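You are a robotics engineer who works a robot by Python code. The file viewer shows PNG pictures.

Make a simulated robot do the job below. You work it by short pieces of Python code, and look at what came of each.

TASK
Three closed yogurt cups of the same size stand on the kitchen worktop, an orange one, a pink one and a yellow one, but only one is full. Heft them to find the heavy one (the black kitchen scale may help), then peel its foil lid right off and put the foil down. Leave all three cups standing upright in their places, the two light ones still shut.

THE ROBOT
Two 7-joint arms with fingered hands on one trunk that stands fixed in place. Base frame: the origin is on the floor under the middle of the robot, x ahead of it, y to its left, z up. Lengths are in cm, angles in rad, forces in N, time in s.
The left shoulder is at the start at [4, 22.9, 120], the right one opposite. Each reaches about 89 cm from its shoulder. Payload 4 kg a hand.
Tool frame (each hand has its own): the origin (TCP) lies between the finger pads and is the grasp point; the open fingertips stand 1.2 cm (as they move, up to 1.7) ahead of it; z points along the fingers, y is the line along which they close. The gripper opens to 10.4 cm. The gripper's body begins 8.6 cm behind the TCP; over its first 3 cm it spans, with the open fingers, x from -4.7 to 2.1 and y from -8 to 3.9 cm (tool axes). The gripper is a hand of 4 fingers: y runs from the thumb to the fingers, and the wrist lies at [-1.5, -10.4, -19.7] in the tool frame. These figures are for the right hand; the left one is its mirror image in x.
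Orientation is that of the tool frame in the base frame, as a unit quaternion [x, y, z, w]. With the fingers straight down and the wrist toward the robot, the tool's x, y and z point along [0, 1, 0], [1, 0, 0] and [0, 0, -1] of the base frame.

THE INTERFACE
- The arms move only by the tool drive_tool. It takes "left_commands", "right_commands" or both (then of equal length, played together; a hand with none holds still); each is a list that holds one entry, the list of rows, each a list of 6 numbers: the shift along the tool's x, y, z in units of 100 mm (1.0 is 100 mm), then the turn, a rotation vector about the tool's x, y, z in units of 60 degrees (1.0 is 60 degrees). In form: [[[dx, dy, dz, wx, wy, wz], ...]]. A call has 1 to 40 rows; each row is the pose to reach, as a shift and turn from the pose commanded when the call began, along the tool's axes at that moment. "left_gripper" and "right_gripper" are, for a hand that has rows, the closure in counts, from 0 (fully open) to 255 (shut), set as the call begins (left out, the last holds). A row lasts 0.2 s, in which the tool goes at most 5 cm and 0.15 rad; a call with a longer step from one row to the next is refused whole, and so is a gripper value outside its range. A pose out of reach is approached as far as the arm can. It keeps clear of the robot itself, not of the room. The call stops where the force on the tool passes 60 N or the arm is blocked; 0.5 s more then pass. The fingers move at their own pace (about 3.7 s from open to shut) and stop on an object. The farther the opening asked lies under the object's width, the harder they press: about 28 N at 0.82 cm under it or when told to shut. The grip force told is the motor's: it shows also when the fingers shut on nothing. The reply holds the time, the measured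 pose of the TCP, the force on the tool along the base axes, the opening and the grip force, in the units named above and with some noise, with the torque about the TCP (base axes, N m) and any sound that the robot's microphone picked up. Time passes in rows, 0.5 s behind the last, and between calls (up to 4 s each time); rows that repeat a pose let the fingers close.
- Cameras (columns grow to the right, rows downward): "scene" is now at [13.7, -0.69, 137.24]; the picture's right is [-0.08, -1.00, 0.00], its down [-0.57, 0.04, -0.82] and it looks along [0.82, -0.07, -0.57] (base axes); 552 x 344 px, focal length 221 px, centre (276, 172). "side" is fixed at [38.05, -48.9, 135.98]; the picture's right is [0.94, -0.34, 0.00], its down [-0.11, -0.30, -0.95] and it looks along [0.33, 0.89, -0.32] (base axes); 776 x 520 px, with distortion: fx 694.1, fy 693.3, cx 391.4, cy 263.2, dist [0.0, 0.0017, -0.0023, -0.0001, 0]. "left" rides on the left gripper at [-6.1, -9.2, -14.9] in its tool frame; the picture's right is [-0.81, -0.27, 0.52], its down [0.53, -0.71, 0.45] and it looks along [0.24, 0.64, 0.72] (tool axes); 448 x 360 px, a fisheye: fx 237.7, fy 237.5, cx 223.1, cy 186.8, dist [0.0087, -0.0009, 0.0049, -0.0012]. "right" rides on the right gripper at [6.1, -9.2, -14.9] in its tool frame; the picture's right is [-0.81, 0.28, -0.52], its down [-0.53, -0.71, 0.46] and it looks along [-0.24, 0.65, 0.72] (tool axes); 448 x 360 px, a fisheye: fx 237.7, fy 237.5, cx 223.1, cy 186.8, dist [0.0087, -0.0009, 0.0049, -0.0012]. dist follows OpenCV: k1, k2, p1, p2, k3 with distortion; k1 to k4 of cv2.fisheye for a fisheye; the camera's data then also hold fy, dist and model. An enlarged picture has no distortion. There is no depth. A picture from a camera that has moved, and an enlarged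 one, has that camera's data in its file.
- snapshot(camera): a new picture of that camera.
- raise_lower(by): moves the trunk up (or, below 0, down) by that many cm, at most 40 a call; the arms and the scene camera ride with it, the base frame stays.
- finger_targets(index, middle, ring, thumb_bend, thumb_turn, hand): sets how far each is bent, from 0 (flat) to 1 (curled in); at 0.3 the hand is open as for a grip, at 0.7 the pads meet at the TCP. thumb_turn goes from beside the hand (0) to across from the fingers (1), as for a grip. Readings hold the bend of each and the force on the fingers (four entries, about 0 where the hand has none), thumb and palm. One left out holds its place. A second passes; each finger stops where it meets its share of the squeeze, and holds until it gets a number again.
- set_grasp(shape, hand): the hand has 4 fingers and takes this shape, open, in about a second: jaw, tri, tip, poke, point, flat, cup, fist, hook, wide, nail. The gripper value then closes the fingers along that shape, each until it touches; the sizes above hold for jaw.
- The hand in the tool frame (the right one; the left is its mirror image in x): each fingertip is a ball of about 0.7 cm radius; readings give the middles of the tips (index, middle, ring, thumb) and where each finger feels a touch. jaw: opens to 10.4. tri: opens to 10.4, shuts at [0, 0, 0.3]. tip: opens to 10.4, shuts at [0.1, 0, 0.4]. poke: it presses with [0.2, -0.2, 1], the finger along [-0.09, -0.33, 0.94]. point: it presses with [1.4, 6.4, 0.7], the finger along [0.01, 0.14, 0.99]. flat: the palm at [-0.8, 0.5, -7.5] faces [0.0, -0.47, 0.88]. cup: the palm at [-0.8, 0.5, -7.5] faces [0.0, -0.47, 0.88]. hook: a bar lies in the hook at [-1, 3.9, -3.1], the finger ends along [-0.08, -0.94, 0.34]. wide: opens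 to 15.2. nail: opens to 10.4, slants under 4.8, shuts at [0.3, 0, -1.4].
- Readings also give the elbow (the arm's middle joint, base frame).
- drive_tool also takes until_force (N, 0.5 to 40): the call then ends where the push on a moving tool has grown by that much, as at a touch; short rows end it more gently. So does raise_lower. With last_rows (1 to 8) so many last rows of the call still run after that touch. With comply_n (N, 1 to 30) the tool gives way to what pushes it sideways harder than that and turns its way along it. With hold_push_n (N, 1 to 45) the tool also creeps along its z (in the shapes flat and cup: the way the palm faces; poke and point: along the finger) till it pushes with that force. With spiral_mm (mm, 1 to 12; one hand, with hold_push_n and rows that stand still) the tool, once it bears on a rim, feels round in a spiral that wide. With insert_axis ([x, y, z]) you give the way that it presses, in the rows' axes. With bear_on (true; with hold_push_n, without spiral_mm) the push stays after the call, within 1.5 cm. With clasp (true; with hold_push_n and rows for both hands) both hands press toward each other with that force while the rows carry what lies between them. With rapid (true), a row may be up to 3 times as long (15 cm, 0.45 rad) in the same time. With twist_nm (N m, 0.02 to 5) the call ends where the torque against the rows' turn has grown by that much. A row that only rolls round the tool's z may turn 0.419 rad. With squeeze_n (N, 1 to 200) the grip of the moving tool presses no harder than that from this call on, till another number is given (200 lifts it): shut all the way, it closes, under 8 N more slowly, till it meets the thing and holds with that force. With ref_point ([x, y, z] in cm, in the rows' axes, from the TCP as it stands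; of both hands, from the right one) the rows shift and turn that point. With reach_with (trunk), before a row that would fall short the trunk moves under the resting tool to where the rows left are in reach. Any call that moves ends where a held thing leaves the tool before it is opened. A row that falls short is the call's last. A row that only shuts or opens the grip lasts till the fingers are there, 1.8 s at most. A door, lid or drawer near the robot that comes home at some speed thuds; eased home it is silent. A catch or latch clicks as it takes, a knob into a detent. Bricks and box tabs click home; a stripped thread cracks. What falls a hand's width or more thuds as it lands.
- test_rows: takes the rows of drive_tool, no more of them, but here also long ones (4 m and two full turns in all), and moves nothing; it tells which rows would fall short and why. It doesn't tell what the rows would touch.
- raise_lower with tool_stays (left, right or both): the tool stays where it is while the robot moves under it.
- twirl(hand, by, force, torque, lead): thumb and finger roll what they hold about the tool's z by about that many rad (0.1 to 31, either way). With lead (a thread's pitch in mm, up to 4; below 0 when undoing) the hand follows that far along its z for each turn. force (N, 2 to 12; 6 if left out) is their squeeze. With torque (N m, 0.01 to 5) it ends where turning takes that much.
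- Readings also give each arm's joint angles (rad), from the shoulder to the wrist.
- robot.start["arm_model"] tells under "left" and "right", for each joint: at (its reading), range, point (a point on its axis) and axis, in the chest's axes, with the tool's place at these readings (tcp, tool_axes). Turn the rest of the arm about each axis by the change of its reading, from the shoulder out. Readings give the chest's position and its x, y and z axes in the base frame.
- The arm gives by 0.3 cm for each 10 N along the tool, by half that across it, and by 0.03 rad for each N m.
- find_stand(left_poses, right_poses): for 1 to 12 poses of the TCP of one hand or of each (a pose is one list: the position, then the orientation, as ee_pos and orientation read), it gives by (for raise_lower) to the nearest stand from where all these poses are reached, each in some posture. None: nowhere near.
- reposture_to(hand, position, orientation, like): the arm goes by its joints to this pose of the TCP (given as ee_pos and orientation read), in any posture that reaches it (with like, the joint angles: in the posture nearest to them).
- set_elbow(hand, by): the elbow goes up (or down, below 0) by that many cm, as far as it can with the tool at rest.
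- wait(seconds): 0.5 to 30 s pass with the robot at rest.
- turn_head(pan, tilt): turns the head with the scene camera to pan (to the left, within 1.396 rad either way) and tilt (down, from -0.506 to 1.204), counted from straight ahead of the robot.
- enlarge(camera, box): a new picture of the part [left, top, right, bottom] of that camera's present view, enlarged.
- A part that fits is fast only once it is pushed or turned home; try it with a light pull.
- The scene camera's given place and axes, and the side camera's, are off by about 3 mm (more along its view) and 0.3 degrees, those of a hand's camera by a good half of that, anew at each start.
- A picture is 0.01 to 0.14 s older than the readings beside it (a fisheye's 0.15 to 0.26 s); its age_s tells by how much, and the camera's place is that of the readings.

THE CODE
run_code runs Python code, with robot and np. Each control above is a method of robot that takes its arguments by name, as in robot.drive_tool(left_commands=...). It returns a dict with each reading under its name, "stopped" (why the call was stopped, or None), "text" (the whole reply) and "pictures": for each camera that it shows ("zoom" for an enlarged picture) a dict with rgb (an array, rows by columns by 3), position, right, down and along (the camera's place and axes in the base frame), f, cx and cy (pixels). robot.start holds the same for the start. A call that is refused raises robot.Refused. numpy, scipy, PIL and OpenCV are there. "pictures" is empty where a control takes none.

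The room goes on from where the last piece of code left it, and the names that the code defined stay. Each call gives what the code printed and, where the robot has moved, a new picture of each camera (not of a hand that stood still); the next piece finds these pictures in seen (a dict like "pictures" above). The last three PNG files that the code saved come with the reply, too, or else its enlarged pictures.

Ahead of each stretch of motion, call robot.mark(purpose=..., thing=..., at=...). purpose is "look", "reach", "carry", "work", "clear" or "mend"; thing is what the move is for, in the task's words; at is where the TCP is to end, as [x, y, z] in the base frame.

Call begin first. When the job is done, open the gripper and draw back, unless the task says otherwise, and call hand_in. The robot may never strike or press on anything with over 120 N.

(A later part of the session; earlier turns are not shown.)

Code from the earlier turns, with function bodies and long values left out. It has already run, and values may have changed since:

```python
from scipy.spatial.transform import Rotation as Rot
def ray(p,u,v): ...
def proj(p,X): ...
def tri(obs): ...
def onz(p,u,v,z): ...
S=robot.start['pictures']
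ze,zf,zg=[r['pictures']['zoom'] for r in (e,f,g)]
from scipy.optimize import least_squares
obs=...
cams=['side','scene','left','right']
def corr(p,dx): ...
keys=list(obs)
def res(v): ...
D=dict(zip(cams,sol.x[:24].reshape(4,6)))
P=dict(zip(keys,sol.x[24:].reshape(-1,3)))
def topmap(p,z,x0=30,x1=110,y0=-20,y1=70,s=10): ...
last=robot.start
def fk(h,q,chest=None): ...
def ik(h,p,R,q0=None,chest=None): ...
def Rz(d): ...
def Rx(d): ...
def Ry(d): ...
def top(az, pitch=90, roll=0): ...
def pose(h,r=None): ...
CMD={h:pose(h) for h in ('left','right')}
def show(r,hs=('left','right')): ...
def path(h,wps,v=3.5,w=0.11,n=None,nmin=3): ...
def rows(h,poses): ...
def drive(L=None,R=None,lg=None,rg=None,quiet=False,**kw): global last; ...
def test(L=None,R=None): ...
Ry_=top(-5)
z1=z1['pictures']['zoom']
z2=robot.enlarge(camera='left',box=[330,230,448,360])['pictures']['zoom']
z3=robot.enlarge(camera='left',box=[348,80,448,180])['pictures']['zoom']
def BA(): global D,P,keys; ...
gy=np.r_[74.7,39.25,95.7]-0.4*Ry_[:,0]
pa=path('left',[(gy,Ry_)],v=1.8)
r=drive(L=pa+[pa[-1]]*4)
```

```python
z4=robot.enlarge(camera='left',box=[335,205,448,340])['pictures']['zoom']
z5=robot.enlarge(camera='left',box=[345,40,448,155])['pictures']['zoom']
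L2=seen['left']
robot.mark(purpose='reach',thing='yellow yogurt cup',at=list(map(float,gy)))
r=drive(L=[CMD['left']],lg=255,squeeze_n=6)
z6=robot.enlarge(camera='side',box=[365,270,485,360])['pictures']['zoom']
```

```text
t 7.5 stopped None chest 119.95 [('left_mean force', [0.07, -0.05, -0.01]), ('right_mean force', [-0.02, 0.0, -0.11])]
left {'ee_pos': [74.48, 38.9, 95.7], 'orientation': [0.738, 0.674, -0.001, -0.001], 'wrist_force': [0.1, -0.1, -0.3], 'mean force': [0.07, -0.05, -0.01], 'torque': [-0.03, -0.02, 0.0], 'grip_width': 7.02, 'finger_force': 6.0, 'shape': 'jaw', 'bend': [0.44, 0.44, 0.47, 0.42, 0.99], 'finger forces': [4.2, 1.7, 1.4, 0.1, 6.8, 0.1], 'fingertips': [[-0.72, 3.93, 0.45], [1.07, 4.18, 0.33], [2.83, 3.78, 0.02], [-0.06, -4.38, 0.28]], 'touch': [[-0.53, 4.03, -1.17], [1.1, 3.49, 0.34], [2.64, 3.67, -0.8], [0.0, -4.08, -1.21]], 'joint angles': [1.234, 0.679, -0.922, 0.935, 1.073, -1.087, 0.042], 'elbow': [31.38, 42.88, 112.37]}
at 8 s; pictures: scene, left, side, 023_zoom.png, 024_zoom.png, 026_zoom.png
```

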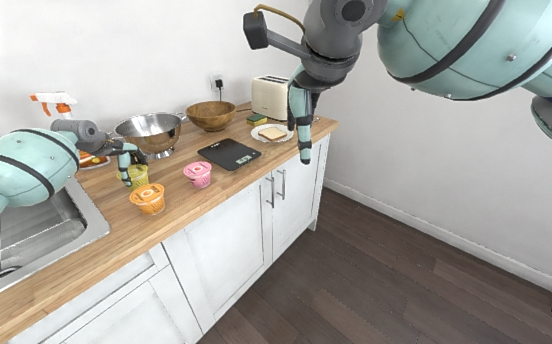

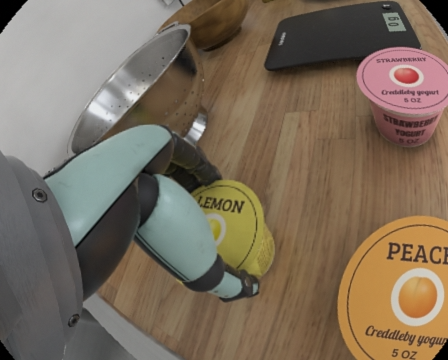

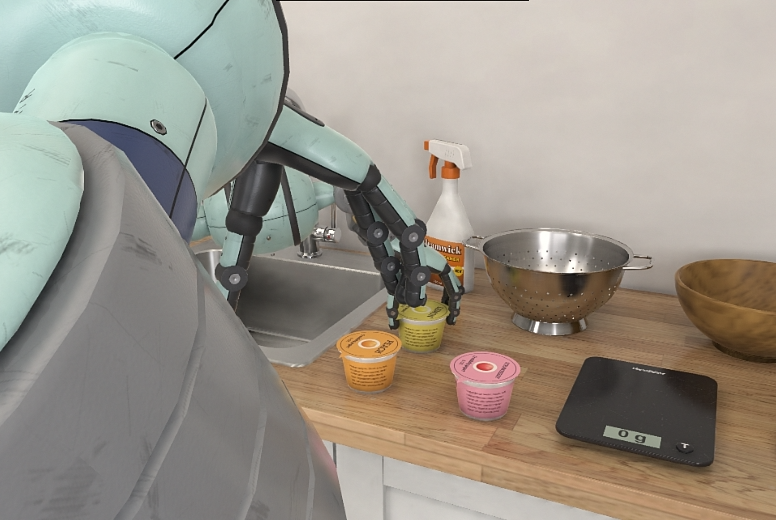

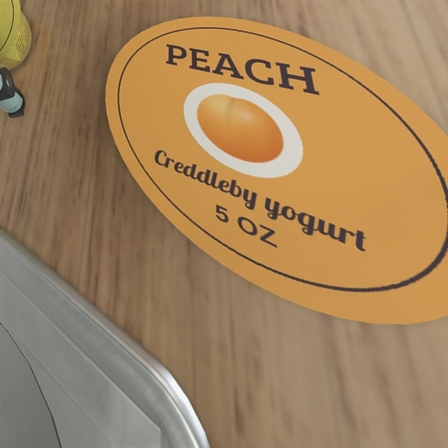

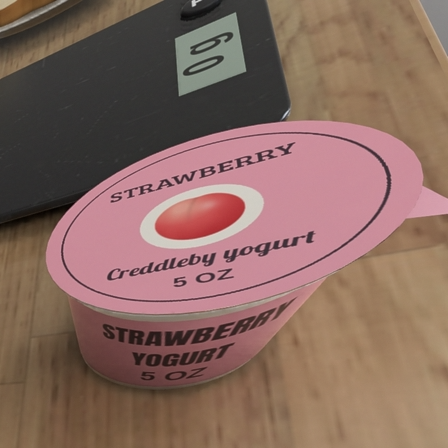

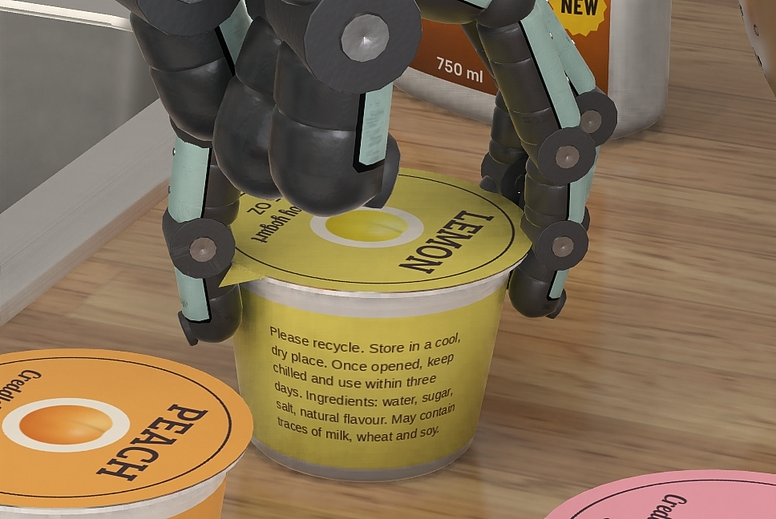

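```python
robot.mark(purpose='work',thing='yellow yogurt cup (heft)',at=list(map(float,gy+[0,0,4])))
pa=path('left',[(gy+[0,0,4],Ry_)],v=1.5)
r=drive(L=pa+[pa[-1]]*7)
```

```text
t 10.1 stopped None chest 119.95 [('left_mean force', [0.08, -0.18, -0.16]), ('right_mean force', [-0.1, 0.02, -0.04])]
left {'ee_pos': [74.6, 38.91, 99.8], 'orientation': [0.738, 0.674, -0.001, -0.001], 'wrist_force': [0.3, 0.2, 0.1], 'mean force': [0.08, -0.18, -0.16], 'torque': [0.0, -0.01, 0.0], 'grip_width': 6.83, 'finger_force': 5.9, 'shape': 'jaw', 'bend': [0.45, 0.44, 0.47, 0.43, 0.99], 'finger forces': [3.8, 1.9, 1.8, 0.1, 6.8, 0.1], 'fingertips': [[-0.6, 4.03, 0.39], [1.16, 4.02, 0.51], [2.84, 3.75, 0.02], [0.07, -4.42, 0.32]], 'touch': [[-0.37, 3.92, -1.18], [1.05, 3.55, 0.38], [2.6, 3.77, -0.83], [0.12, -4.08, -1.21]], 'joint angles': [1.292, 0.682, -0.909, 0.949, 1.072, -1.161, 0.047], 'elbow': [31.94, 42.93, 114.05]}
at 10 s; pictures: scene, left, side
```

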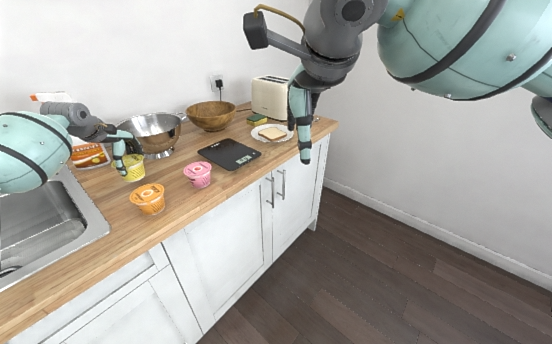

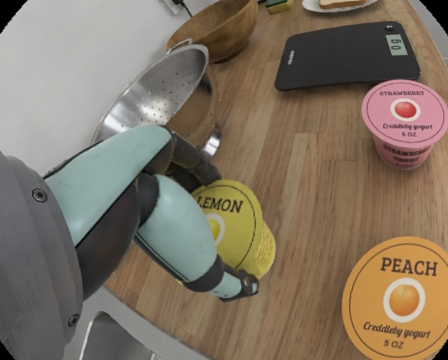

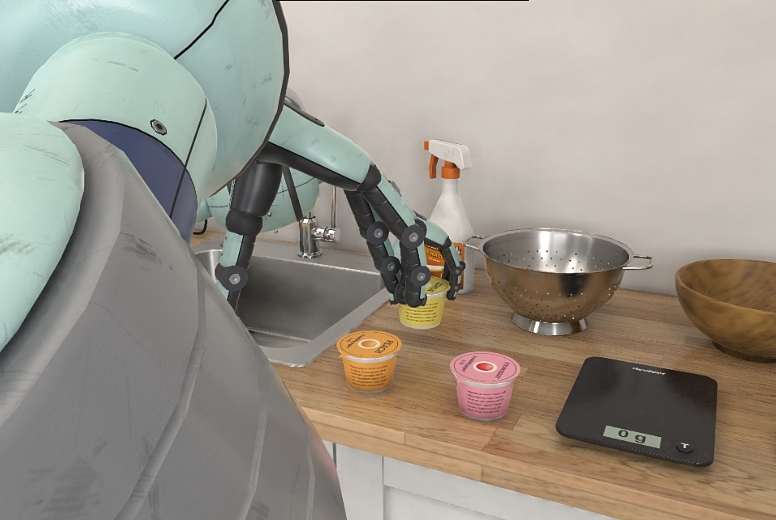

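```python
for k in obs: obs[k]=[o for o in obs[k] if not any(o[1] is z for z in (z1,z2,z3))]
obs['o'].append(('left',z4,238,126));obs['p'].append(('left',z5,202,211))
obs['d1'].append(('left',z5,179.5,96));obs['d2'].append(('left',z5,175.5,38));obs['d3'].append(('left',z5,237.5,11));obs['d4'].append(('left',z5,246.5,71.5))
BA()
robot.mark(purpose='carry',thing='yellow yogurt cup',at=list(map(float,gy)))
r=drive(L=path('left',[(gy+[0.2,0,-0.05],Ry_)],v=1.3))
robot.mark(purpose='clear',thing='yellow yogurt cup',at=list(map(float,gy)))
r=drive(L=[CMD['left']],lg=0)
```

```text
{'side': array([-0.108,  0.029,  0.044,  0.002, -0.004,  0.002]), 'scene': array([-0.045, -0.086,  0.346, -0.001,  0.003, -0.003]), 'left': array([ 0.116,  0.123,  0.163, -0.001,  0.005,  0.   ]), 'right': array([ 0.098, -0.099, -0.309,  0.003, -0.   ,  0.003])}
{'o': array([63.432, 30.765, 97.222]), 'p': array([74.631, 19.435, 97.319]), 'y': array([74.665, 39.17 , 97.258]), 'to': array([58.648, 28.59 , 96.947]), 'tp': array([69.878, 17.311, 96.953]), 'ty': array([69.918, 37.078, 96.955]), 'd1': array([84.766,  8.497, 93.18 ]), 'd2': array([88.983,  4.305, 93.229]), 'd3': array([87.293,  2.567, 93.23 ]), 'd4': array([83.071,  6.827, 93.174])}
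2.1460837722435144
t 11.6 stopped None chest 119.95 []
left {'ee_pos': [74.71, 38.83, 95.7], 'orientation': [0.738, 0.674, -0.001, -0.001], 'wrist_force': [0.2, 0.2, -0.1], 'torque': [0.02, 0.0, -0.01], 'grip_width': 6.7, 'finger_force': 6.1, 'shape': 'jaw', 'bend': [0.45, 0.45, 0.47, 0.44, 0.99], 'finger forces': [3.3, 1.6, 2.2, 0.0, 6.7, 0.1], 'fingertips': [[-0.6, 4.03, 0.39], [1.16, 4.02, 0.51], [2.84, 3.75, 0.02], [0.07, -4.42, 0.32]], 'touch': [[-0.54, 3.96, -1.2], [1.1, 3.46, 0.31], [2.53, 3.68, -0.67], [0.15, -4.11, -1.31]], 'joint angles': [1.23, 0.668, -0.904, 0.92, 1.061, -1.091, 0.031], 'elbow': [31.55, 42.25, 112.49]}
t 13.4 stopped None chest 119.95 [('left_mean force', [-0.21, -0.1, 0.03]), ('right_mean force', [0.2, 0.1, -0.2])]
left {'ee_pos': [74.7, 38.8, 95.72], 'orientation': [0.738, 0.674, -0.001, -0.001], 'wrist_force': [0.4, -0.5, 0.5], 'mean force': [-0.21, -0.1, 0.03], 'torque': [-0.04, 0.0, 0.01], 'grip_width': 9.74, 'finger_force': 0.0, 'shape': 'jaw', 'bend': [0.31, 0.3, 0.3, 0.34, 0.98], 'finger forces': [0.1, 0.1, 0.0, 0.0, 0.1, 0.1], 'fingertips': [[-0.61, 5.69, 0.31], [1.1, 5.86, 0.37], [2.84, 5.91, 0.06], [-0.05, -5.9, 0.05]], 'joint angles': [1.23, 0.668, -0.904, 0.922, 1.059, -1.091, 0.031], 'elbow': [31.55, 42.25, 112.49]}
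at 14 s; pictures: scene, left, side
```

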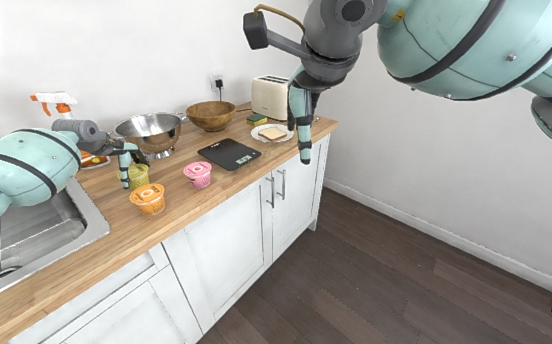

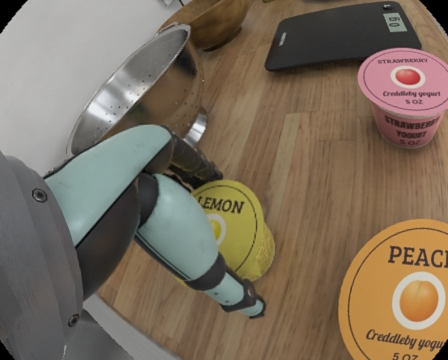

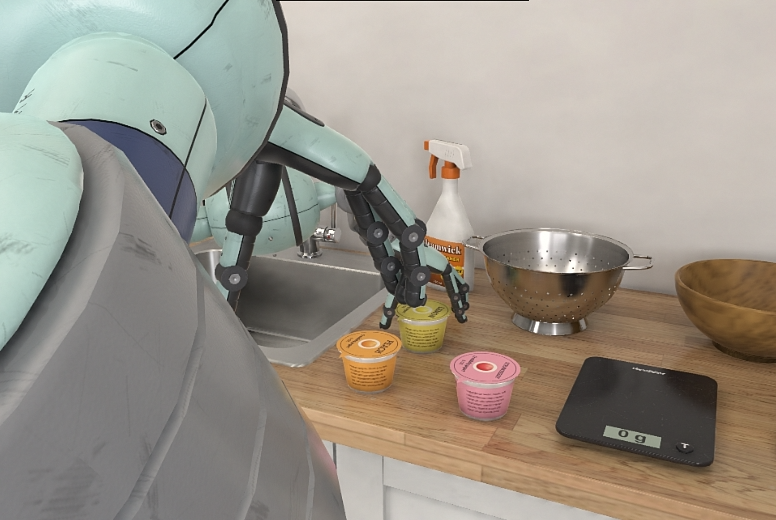

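```python
Rp_=top(-8)
gp=np.r_[74.75,19.45,95.7]-0.4*Rp_[:,0]
c0=CMD['left'][0]
pa=path('left',[(c0+[0,0,4.5],Ry_),(c0+[0,-4,8],Ry_),(gp+[0,4,8],Rp_),(gp+[0,0,4.8],Rp_),(gp,Rp_)],v=2.4)
test(L=pa)
robot.mark(purpose='reach',thing='pink yogurt cup',at=list(map(float,gp)))
r=drive(L=pa)
```

```text
every row is in reach
left fingertips at the last pose, as now bent (base frame): [[80.1, 17.7, 95.4], [80.5, 19.4, 95.3], [80.8, 21.1, 95.7], [68.7, 19.9, 95.6]]
t 19.5 stopped None chest 119.9 []
left {'ee_pos': [74.5, 18.86, 95.74], 'orientation': [0.753, 0.658, 0.001, -0.002], 'wrist_force': [-0.3, -0.4, 0.4], 'torque': [-0.05, -0.02, 0.03], 'grip_width': 9.74, 'finger_force': 0.1, 'shape': 'jaw', 'bend': [0.31, 0.3, 0.3, 0.34, 0.98], 'finger forces': [0.0, 0.0, 0.0, 0.1, 0.0, 0.1], 'fingertips': [[-0.61, 5.69, 0.31], [1.1, 5.86, 0.37], [2.84, 5.91, 0.06], [-0.05, -5.9, 0.05]], 'joint angles': [1.25, 0.456, -1.04, 1.133, 0.864, -1.18, 0.443], 'elbow': [34.68, 35.88, 111.15]}
at 20 s; pictures: scene, left, side
```

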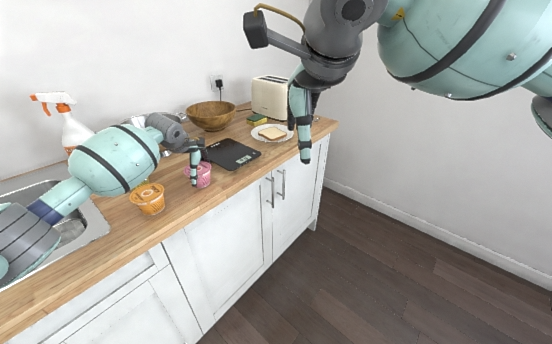

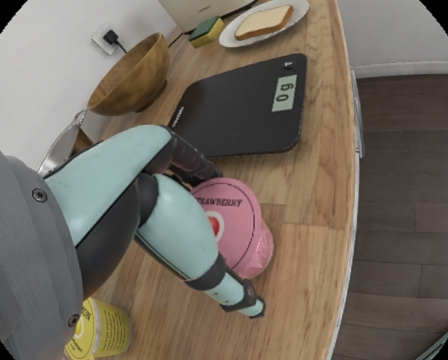

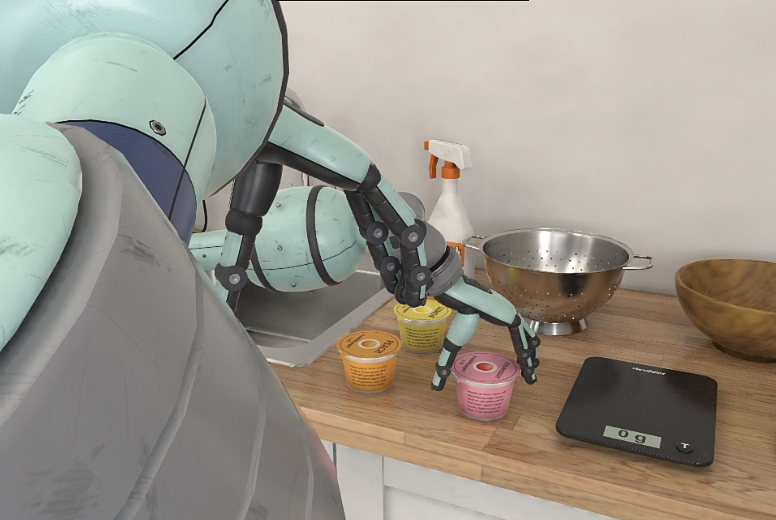

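```python
r=drive(L=[CMD['left']],lg=255,squeeze_n=6)
robot.mark(purpose='work',thing='pink yogurt cup (heft)',at=list(map(float,gp+[0,0,4])))
pa=path('left',[(gp+[0,0,4],Rp_)],v=1.5)
r=drive(L=pa+[pa[-1]]*7)
z6=robot.enlarge(camera='side',box=[400,280,580,430])['pictures']['zoom']
```

```text
t 24.3 stopped None chest 119.9 [('left_mean force', [0.12, -0.23, 0.09]), ('right_mean force', [0.03, -0.1, -0.08])]
left {'ee_pos': [74.5, 19.0, 95.7], 'orientation': [0.753, 0.658, 0.001, -0.002], 'wrist_force': [-0.2, -0.4, -0.6], 'mean force': [0.12, -0.23, 0.09], 'torque': [0.01, -0.02, 0.0], 'grip_width': 8.29, 'finger_force': 6.0, 'shape': 'jaw', 'bend': [0.36, 0.45, 0.44, 0.37, 0.98], 'finger forces': [0.0, 2.9, 0.0, 0.0, 2.6, 0.1], 'fingertips': [[-0.58, 4.94, 0.6], [1.12, 3.93, 0.37], [2.78, 4.1, 0.04], [0.02, -4.84, 0.41]], 'touch': [None, [1.07, 3.43, 0.33], None, [0.1, -4.16, -1.11]], 'joint angles': [1.248, 0.459, -1.04, 1.136, 0.862, -1.18, 0.443], 'elbow': [34.95, 35.81, 111.04]}
t 26.8 stopped None chest 119.9 [('left_mean force', [0.09, 0.09, -1.51]), ('right_mean force', [-0.02, 0.11, -0.06])]
left {'ee_pos': [74.46, 19.15, 99.8], 'orientation': [0.753, 0.658, 0.001, -0.002], 'wrist_force': [0.2, 0.6, -1.6], 'mean force': [0.09, 0.09, -1.51], 'torque': [-0.01, 0.05, 0.0], 'grip_width': 8.28, 'finger_force': 6.6, 'shape': 'jaw', 'bend': [0.37, 0.45, 0.45, 0.37, 0.98], 'finger forces': [0.0, 2.9, 0.1, 0.0, 2.8, 0.0], 'fingertips': [[-0.6, 4.83, 0.49], [1.12, 3.93, 0.37], [2.74, 3.98, -0.01], [0.02, -4.84, 0.41]], 'touch': [None, [1.07, 3.39, 0.32], None, [0.09, -4.18, -1.12]], 'joint angles': [1.302, 0.461, -1.016, 1.148, 0.885, -1.251, 0.433], 'elbow': [35.35, 35.77, 113.1]}
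at 27 s; pictures: scene, left, side, 038_zoom.png
```

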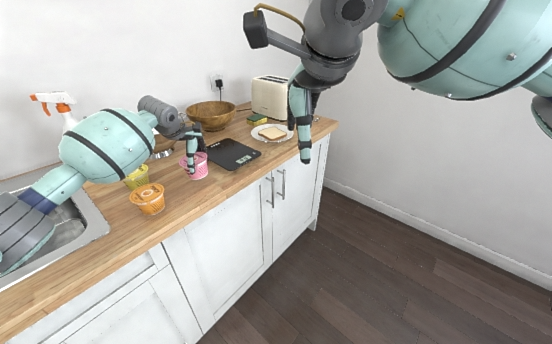

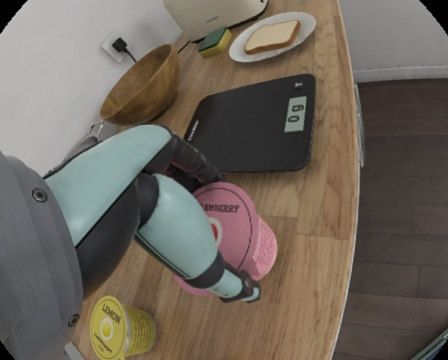

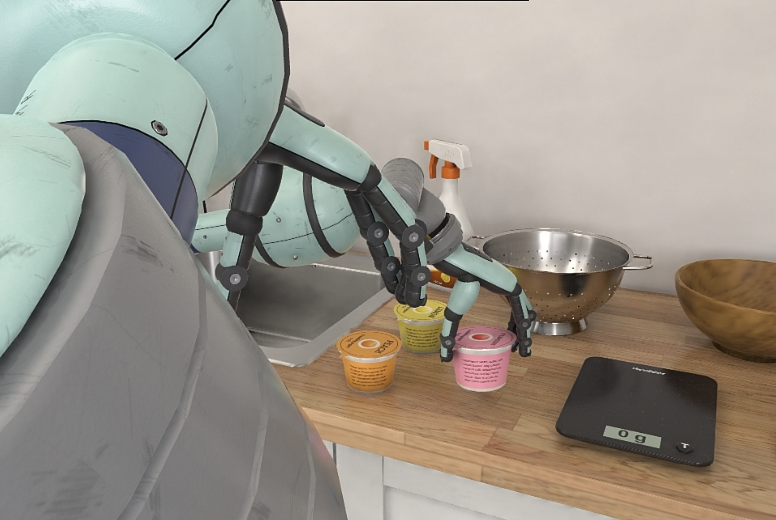

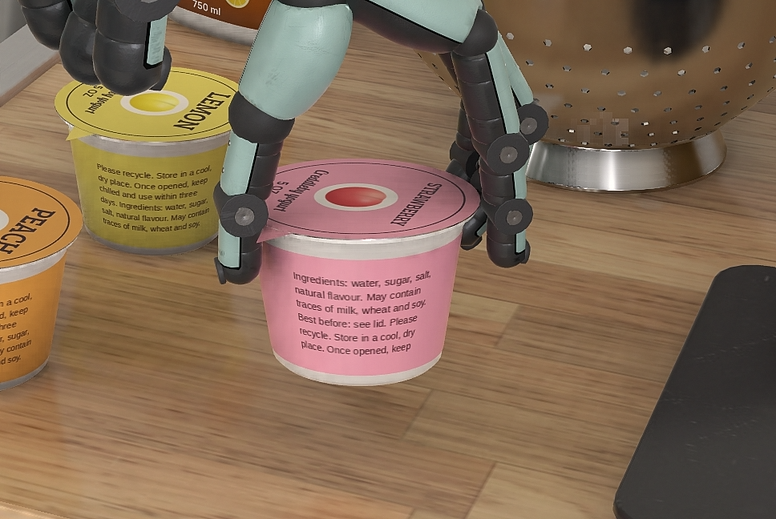

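```python
for h in ('left','right'):
    a_,b_,pts=fk(h,last[h+'_joint angles']);p_,R_=pose(h)
    print(h,p_-a_,R_.T@(p_-a_),Rot.from_matrix(R_@b_.T).as_rotvec(),R_.T@(pts[5]-p_))
def Lside(yaz,tilt):
    y=np.array([np.cos(np.radians(yaz)),np.sin(np.radians(yaz)),0]);a=np.radians(yaz-90);t=np.radians(tilt)
    z=np.array([np.cos(a)*np.cos(t),np.sin(a)*np.cos(t),-np.sin(t)])
    return np.stack([np.cross(y,z),y,z],1)
def pl(p,R): return [float(x) for x in np.r_[p,Rot.from_matrix(R).as_quat()]]
def u(az): return np.array([np.cos(np.radians(az)),np.sin(np.radians(az)),0])
for C in ([74.65,19.45],[72.5,18.4]):
  C=np.r_[C,97.2]
  for yaz,tilt in ((0,40),(-10,40),(0,30)):
    print(C,yaz,tilt,robot.find_stand(left_poses=[pl(C-[0,0,2.6],Lside(yaz,tilt))])['text'])
  for d,hh,pt in ((-4.7,0,30),(0,5,45),(2,9,45),(4,9,45),(6,9,45),(8,9,40),(10,9,35)):
    print(C,d,hh,pt,robot.find_stand(right_poses=[pl(C+d*u(24)+[0,0,hh],top(27,pt))])['text'])
```

```text
left [ 1.283 -0.049 -1.004] [0.119 1.28  1.002] [-0.     0.011 -0.002] [  1.322 -11.956 -20.608]
right [ 1.626 -0.192 -0.734] [-0.19   1.626  0.734] [ 0.     0.015 -0.001] [ -1.303 -12.359 -20.293]
[74.65 19.45 97.2 ] 0 40 by: -10.0
[74.65 19.45 97.2 ] -10 40 by: None
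[74.65 19.45 97.2 ] 0 30 by: -10.0
[74.65 19.45 97.2 ] -4.7 0 30 by: -20.0
[74.65 19.45 97.2 ] 0 5 45 by: 0.0
[74.65 19.45 97.2 ] 2 9 45 by: None
[74.65 19.45 97.2 ] 4 9 45 by: None
[74.65 19.45 97.2 ] 6 9 45 by: None
[74.65 19.45 97.2 ] 8 9 40 by: None
[74.65 19.45 97.2 ] 10 9 35 by: None
[72.5 18.4 97.2] 0 40 by: -10.0
[72.5 18.4 97.2] -10 40 by: -10.0
[72.5 18.4 97.2] 0 30 by: -10.0
[72.5 18.4 97.2] -4.7 0 30 by: -20.0
[72.5 18.4 97.2] 0 5 45 by: -10.0
[72.5 18.4 97.2] 2 9 45 by: 0.0
[72.5 18.4 97.2] 4 9 45 by: -10.0
[72.5 18.4 97.2] 6 9 45 by: None
[72.5 18.4 97.2] 8 9 40 by: None
[72.5 18.4 97.2] 10 9 35 by: None
at 27 s; pictures: scene, side
```

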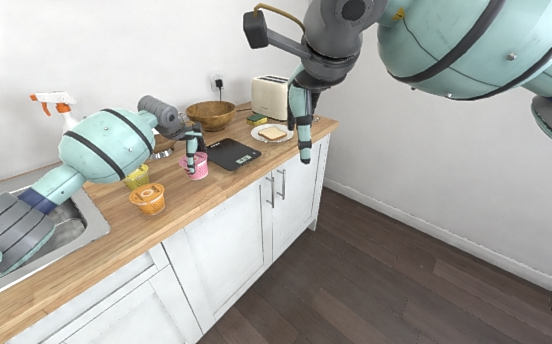

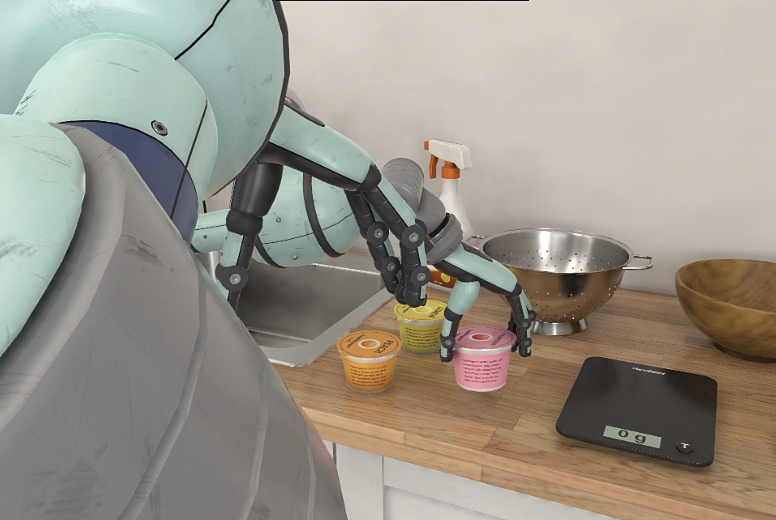

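```python
sc=corr(S['scene'],D['scene']);lc=corr(S['left'],D['left']);sd=corr(S['side'],D['side'])
print([onz(corr(ze,D['side']),u_,v_,90.9) for u_,v_ in [(0,437),(290,519)]])
gw=gp+[-2.8,-0.9,0.0]
robot.mark(purpose='carry',thing='pink yogurt cup',at=list(map(float,gw)))
pa=path('left',[(gw+[0.3,0.1,2.0],Rp_),(gw,Rp_)],v=0.9)
r=drive(L=pa)
z6=robot.enlarge(camera='side',box=[390,300,560,440])['pictures']['zoom']
```

```text
[array([74.053,  8.026, 90.9  ]), array([80.907,  0.449, 90.9  ])]
t 29.1 stopped None chest 119.85 []
left {'ee_pos': [71.68, 18.24, 95.71], 'orientation': [0.753, 0.658, 0.001, -0.002], 'wrist_force': [-0.9, -0.5, -0.4], 'torque': [0.0, -0.04, 0.01], 'grip_width': 8.16, 'finger_force': 6.2, 'shape': 'jaw', 'bend': [0.37, 0.46, 0.45, 0.37, 0.99], 'finger forces': [0.0, 2.9, 0.0, 0.0, 2.6, 0.0], 'fingertips': [[-0.6, 4.83, 0.49], [1.12, 3.93, 0.37], [2.74, 3.98, -0.01], [0.1, -4.83, 0.19]], 'touch': [None, [1.05, 3.3, 0.38], None, [0.19, -4.33, -1.07]], 'joint angles': [1.216, 0.522, -1.052, 1.302, 0.845, -1.227, 0.541], 'elbow': [33.77, 37.79, 110.18]}
at 29 s; pictures: scene, left, side, 062_zoom.png
```

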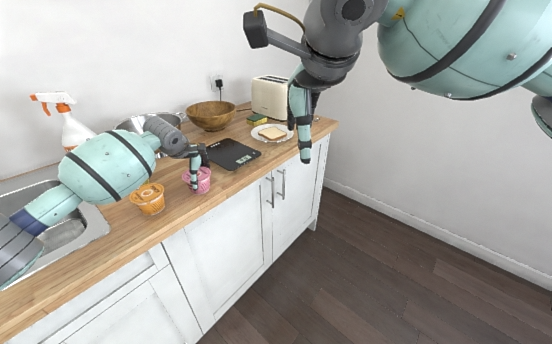

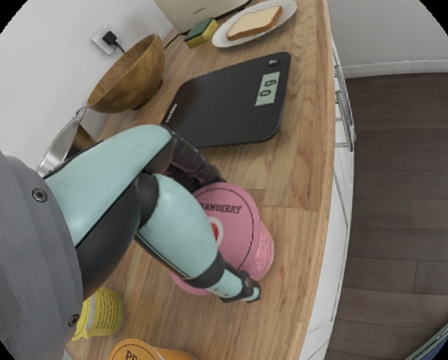

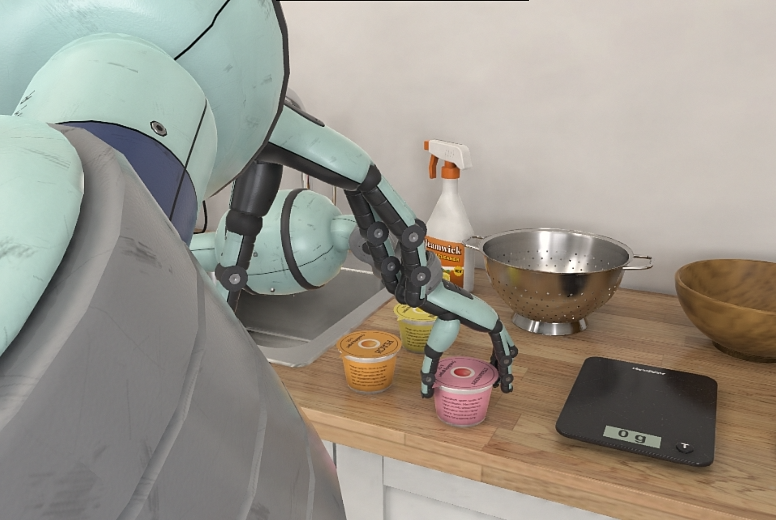

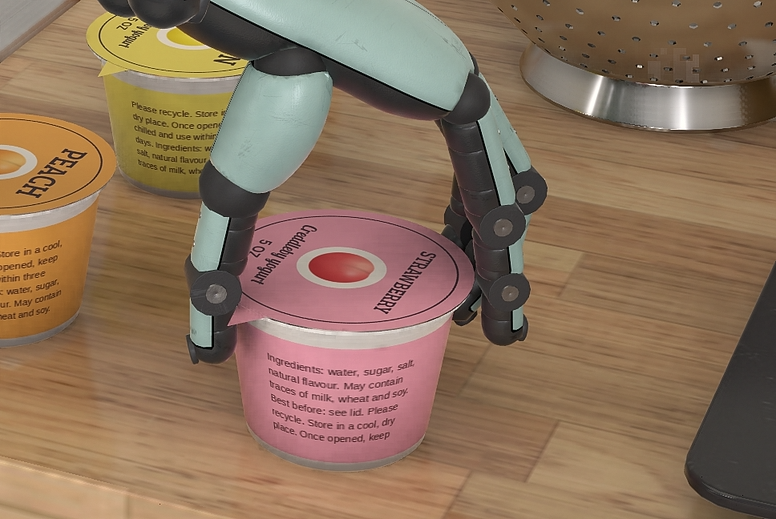

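```python
robot.mark(purpose='clear',thing='pink yogurt cup',at=list(map(float,gw)))
r=drive(L=[CMD['left']],lg=0)
Ro_=top(-8)
go=np.r_[63.55,30.8,95.7]-0.4*Ro_[:,0]
c0=CMD['left'][0];dv=(go-c0);dv/=np.linalg.norm(dv)
pa=path('left',[(c0+[0,0,4.2],Rp_),(c0+3*dv+[0,0,7],Rp_),(go-3*dv+[0,0,7],Ro_),(go+[0,0,4.5],Ro_),(go,Ro_)],v=2.4)
test(L=pa)
robot.mark(purpose='reach',thing='orange yogurt cup',at=list(map(float,go)))
r=drive(L=pa)
```

```text
t 31.0 stopped None chest 119.85 [('left_mean force', [-0.06, 0.09, -0.28]), ('right_mean force', [-0.1, -0.04, 0.14])]
left {'ee_pos': [71.67, 18.22, 95.74], 'orientation': [0.753, 0.658, 0.001, -0.002], 'wrist_force': [-0.4, -1.1, 0.9], 'mean force': [-0.06, 0.09, -0.28], 'torque': [0.01, 0.0, -0.01], 'grip_width': 9.67, 'finger_force': 0.1, 'shape': 'jaw', 'bend': [0.3, 0.3, 0.3, 0.35, 0.97], 'finger forces': [0.0, 0.0, 0.0, 0.0, 0.0, 0.1], 'fingertips': [[-0.63, 5.78, 0.33], [1.15, 5.83, 0.39], [2.78, 5.9, 0.11], [0.04, -5.91, 0.05]], 'joint angles': [1.216, 0.52, -1.052, 1.302, 0.845, -1.229, 0.539], 'elbow': [33.63, 37.73, 110.6]}
every row is in reach
left fingertips at the last pose, as now bent (base frame): [[69.0, 29.0, 95.4], [69.3, 30.7, 95.3], [69.5, 32.4, 95.6], [57.5, 31.3, 95.6]]
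t 34.4 stopped None chest 119.87 []
left {'ee_pos': [63.25, 30.59, 95.75], 'orientation': [0.753, 0.658, 0.001, -0.002], 'wrist_force': [-0.6, 0.0, -0.6], 'torque': [0.0, 0.01, -0.02], 'grip_width': 9.67, 'finger_force': 0.0, 'shape': 'jaw', 'bend': [0.3, 0.3, 0.3, 0.35, 0.97], 'finger forces': [0.1, 0.0, 0.0, 0.1, 0.1, 0.0], 'fingertips': [[-0.63, 5.78, 0.33], [1.15, 5.83, 0.39], [2.78, 5.9, 0.11], [0.04, -5.91, 0.05]], 'joint angles': [1.056, 0.922, -0.948, 1.667, 0.972, -1.21, 0.503], 'elbow': [24.71, 48.74, 110.32]}
at 34 s; pictures: scene, left, side
```

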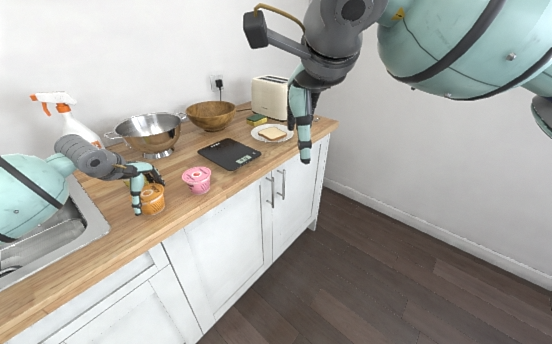

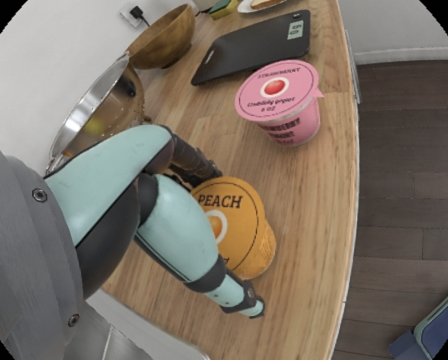

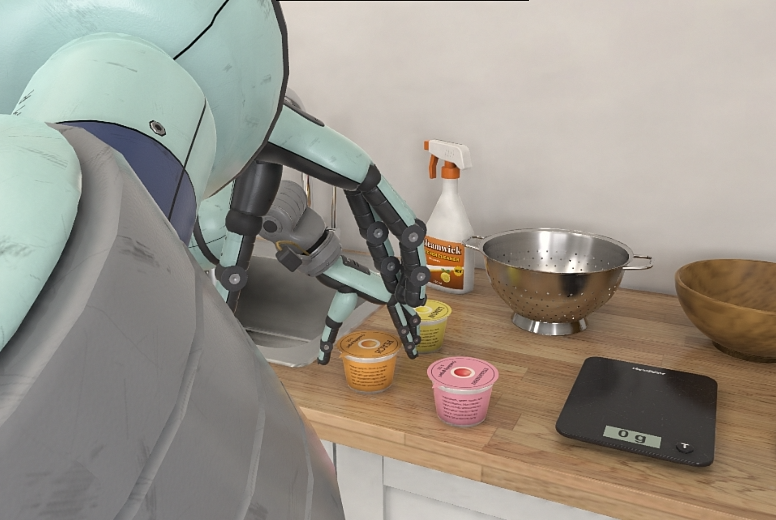

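```python
r=drive(L=[CMD['left']],lg=255,squeeze_n=6)
y1=robot.enlarge(camera='left',box=[228,50,332,154])['pictures']['zoom']
y2=robot.enlarge(camera='side',box=[400,345,530,432])['pictures']['zoom']
robot.mark(purpose='work',thing='orange yogurt cup (heft)',at=list(map(float,go+[0,0,4])))
pa=path('left',[(go+[0,0,4],Ro_)],v=1.5)
r=drive(L=pa+[pa[-1]]*7)
y3=robot.enlarge(camera='left',box=[235,65,339,169])['pictures']['zoom']
```

```text
t 38.6 stopped None chest 119.87 [('left_mean force', [0.11, -0.02, -0.06]), ('right_mean force', [-0.09, -0.11, 0.01])]
left {'ee_pos': [63.25, 30.6, 95.77], 'orientation': [0.753, 0.658, 0.001, -0.002], 'wrist_force': [0.1, -0.5, 0.2], 'mean force': [0.11, -0.02, -0.06], 'torque': [0.0, 0.03, -0.02], 'grip_width': 6.66, 'finger_force': 5.9, 'shape': 'jaw', 'bend': [0.44, 0.44, 0.45, 0.44, 0.99], 'finger forces': [2.9, 2.7, 0.5, 0.0, 6.0, 0.1], 'fingertips': [[-0.71, 4.13, 0.25], [1.14, 4.14, 0.42], [2.78, 4.01, 0.1], [0.02, -4.21, 0.33]], 'touch': [[-0.43, 4.21, -1.33], [1.14, 3.54, 0.31], [2.51, 4.02, -0.88], [0.08, -4.04, -1.32]], 'joint angles': [1.056, 0.922, -0.946, 1.667, 0.972, -1.211, 0.503], 'elbow': [24.74, 48.92, 110.19]}
t 41.1 stopped None chest 119.92 [('left_mean force', [0.03, -0.13, -0.3]), ('right_mean force', [0.12, 0.25, -0.14])]
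left {'ee_pos': [63.33, 30.34, 99.91], 'orientation': [0.753, 0.658, 0.001, -0.002], 'wrist_force': [0.0, 0.1, 0.0], 'mean force': [0.03, -0.13, -0.3], 'torque': [-0.01, 0.0, -0.01], 'grip_width': 7.04, 'finger_force': 6.0, 'shape': 'jaw', 'bend': [0.44, 0.44, 0.45, 0.42, 0.99], 'finger forces': [3.5, 2.5, 0.8, 0.1, 6.2, 0.0], 'fingertips': [[-0.62, 4.07, 0.44], [1.14, 4.14, 0.42], [2.78, 4.01, 0.1], [-0.02, -4.28, 0.21]], 'touch': [[-0.5, 4.16, -1.13], [1.0, 3.62, 0.36], [2.51, 4.01, -0.88], [0.11, -3.99, -1.27]], 'joint angles': [1.134, 0.925, -0.942, 1.677, 1.019, -1.285, 0.499], 'elbow': [25.14, 48.85, 111.88]}
at 41 s; pictures: scene, left, side, 069_zoom.png, 070_zoom.png, 072_zoom.png
```

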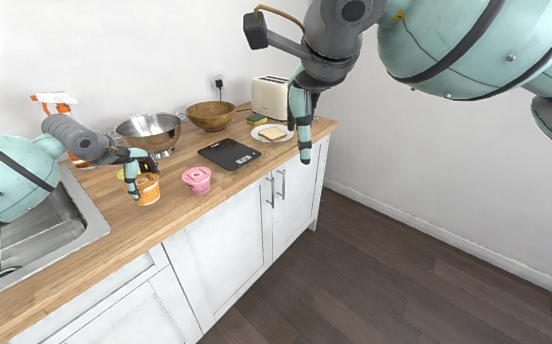

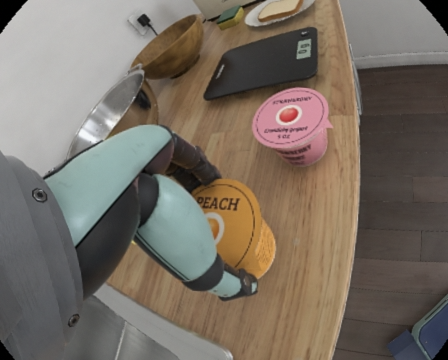

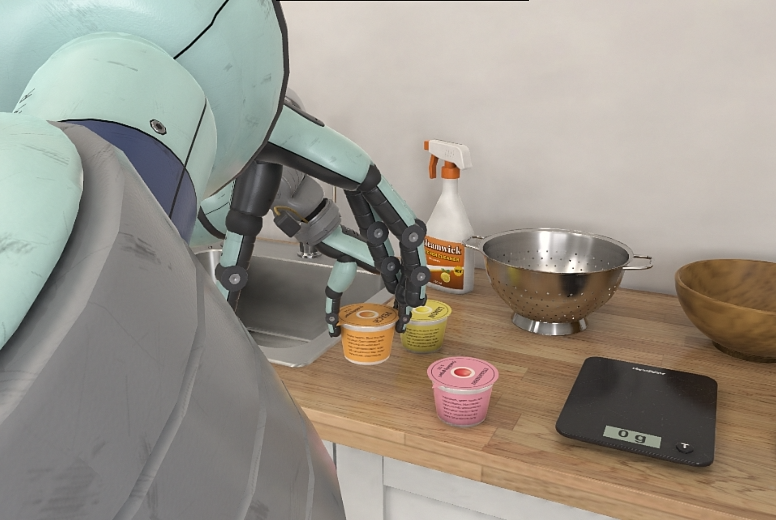

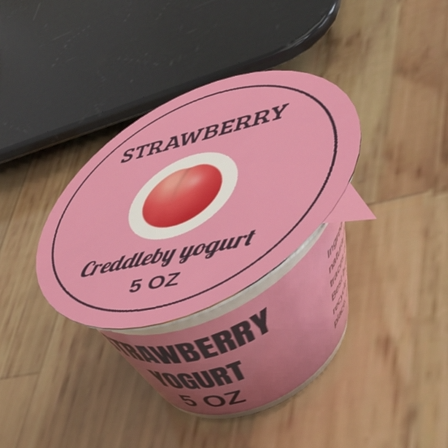

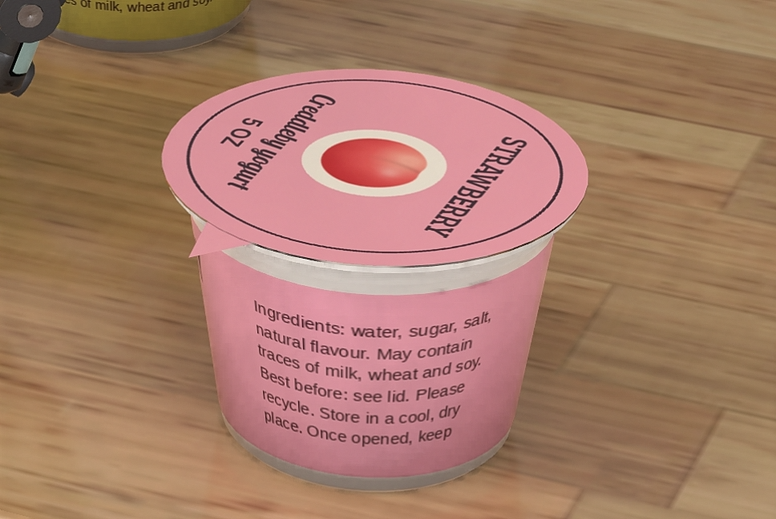

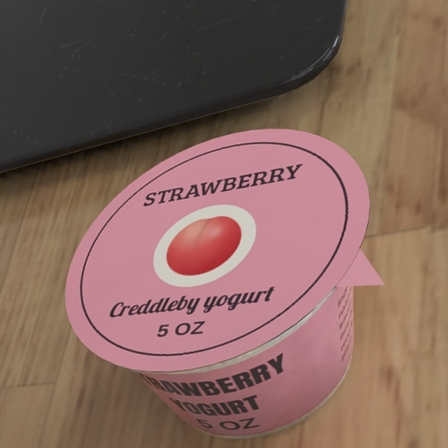

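```python
obs['P']=[('left',y1,180,194),('side',y2,374,162),('left',y3,203,243)]
obs['T']=[('left',y1,376.5,219),('side',y2,188.5,257.5),('left',y3,384.5,286)]
obs['T1']=[('left',y1,324,222),('side',y2,207,223),('left',y3,337,284)]
obs['T2']=[('left',y1,350,180),('side',y2,251,242.5),('left',y3,361,248)]
BA()
robot.mark(purpose='carry',thing='orange yogurt cup',at=list(map(float,go)))
r=drive(L=path('left',[(go+[0,0.1,0.0],Ro_)],v=1.3))
robot.mark(purpose='clear',thing='orange yogurt cup',at=list(map(float,go)))
r=drive(L=[CMD['left']],lg=0)
```

```text
{'side': array([-0.23 ,  0.155, -0.036,  0.003, -0.003,  0.001]), 'scene': array([-0.042, -0.052,  0.217, -0.002,  0.004, -0.003]), 'left': array([-0.017,  0.119,  0.188, -0.001,  0.006,  0.003]), 'right': array([ 0.094, -0.086, -0.329,  0.003, -0.   ,  0.003])}
{'o': array([63.455, 30.856, 97.115]), 'p': array([74.669, 19.464, 97.249]), 'y': array([74.727, 39.278, 97.157]), 'to': array([58.676, 28.698, 96.817]), 'tp': array([69.903, 17.361, 96.844]), 'ty': array([69.973, 37.192, 96.844]), 'd1': array([84.794,  8.494, 93.099]), 'd2': array([89.009,  4.29 , 93.149]), 'd3': array([87.313,  2.549, 93.15 ]), 'd4': array([83.092,  6.82 , 93.093]), 'P': array([71.549, 19.222, 97.082]), 'T': array([66.62 , 17.335, 96.753]), 'T1': array([67.357, 18.07 , 97.02 ]), 'T2': array([67.799, 16.983, 97.048])}
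2.446040504424502
t 42.8 stopped None chest 119.92 []
left {'ee_pos': [63.44, 30.54, 95.87], 'orientation': [0.753, 0.658, 0.0, -0.003], 'wrist_force': [0.1, 0.5, 0.2], 'torque': [-0.04, -0.02, 0.03], 'grip_width': 7.04, 'finger_force': 5.9, 'shape': 'jaw', 'bend': [0.44, 0.44, 0.45, 0.42, 0.99], 'finger forces': [3.5, 2.5, 0.8, 0.0, 6.3, 0.0], 'fingertips': [[-0.62, 4.07, 0.44], [1.14, 4.14, 0.42], [2.78, 4.01, 0.1], [-0.02, -4.28, 0.21]], 'touch': [[-0.45, 4.06, -1.16], [0.98, 3.62, 0.35], [2.53, 3.91, -0.86], [0.07, -3.99, -1.25]], 'joint angles': [1.063, 0.922, -0.956, 1.663, 0.974, -1.208, 0.504], 'elbow': [24.73, 48.68, 110.24]}
t 44.7 stopped None chest 119.92 [('left_mean force', [-0.21, -0.01, 0.0]), ('right_mean force', [0.1, -0.01, -0.03])]
left {'ee_pos': [63.41, 30.56, 95.87], 'orientation': [0.753, 0.658, 0.001, -0.002], 'wrist_force': [-0.3, 0.1, -0.1], 'mean force': [-0.21, -0.01, 0.0], 'torque': [0.04, -0.01, 0.02], 'grip_width': 9.59, 'finger_force': 0.1, 'shape': 'jaw', 'bend': [0.31, 0.3, 0.3, 0.34, 0.97], 'finger forces': [0.1, 0.0, 0.0, 0.0, 0.0, 0.1], 'fingertips': [[-0.59, 5.77, 0.32], [1.04, 5.86, 0.4], [2.75, 6.06, 0.1], [-0.02, -6.01, 0.16]], 'joint angles': [1.063, 0.923, -0.956, 1.665, 0.974, -1.206, 0.504], 'elbow': [24.6, 48.92, 110.7]}
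at 45 s; pictures: scene, left, side
```

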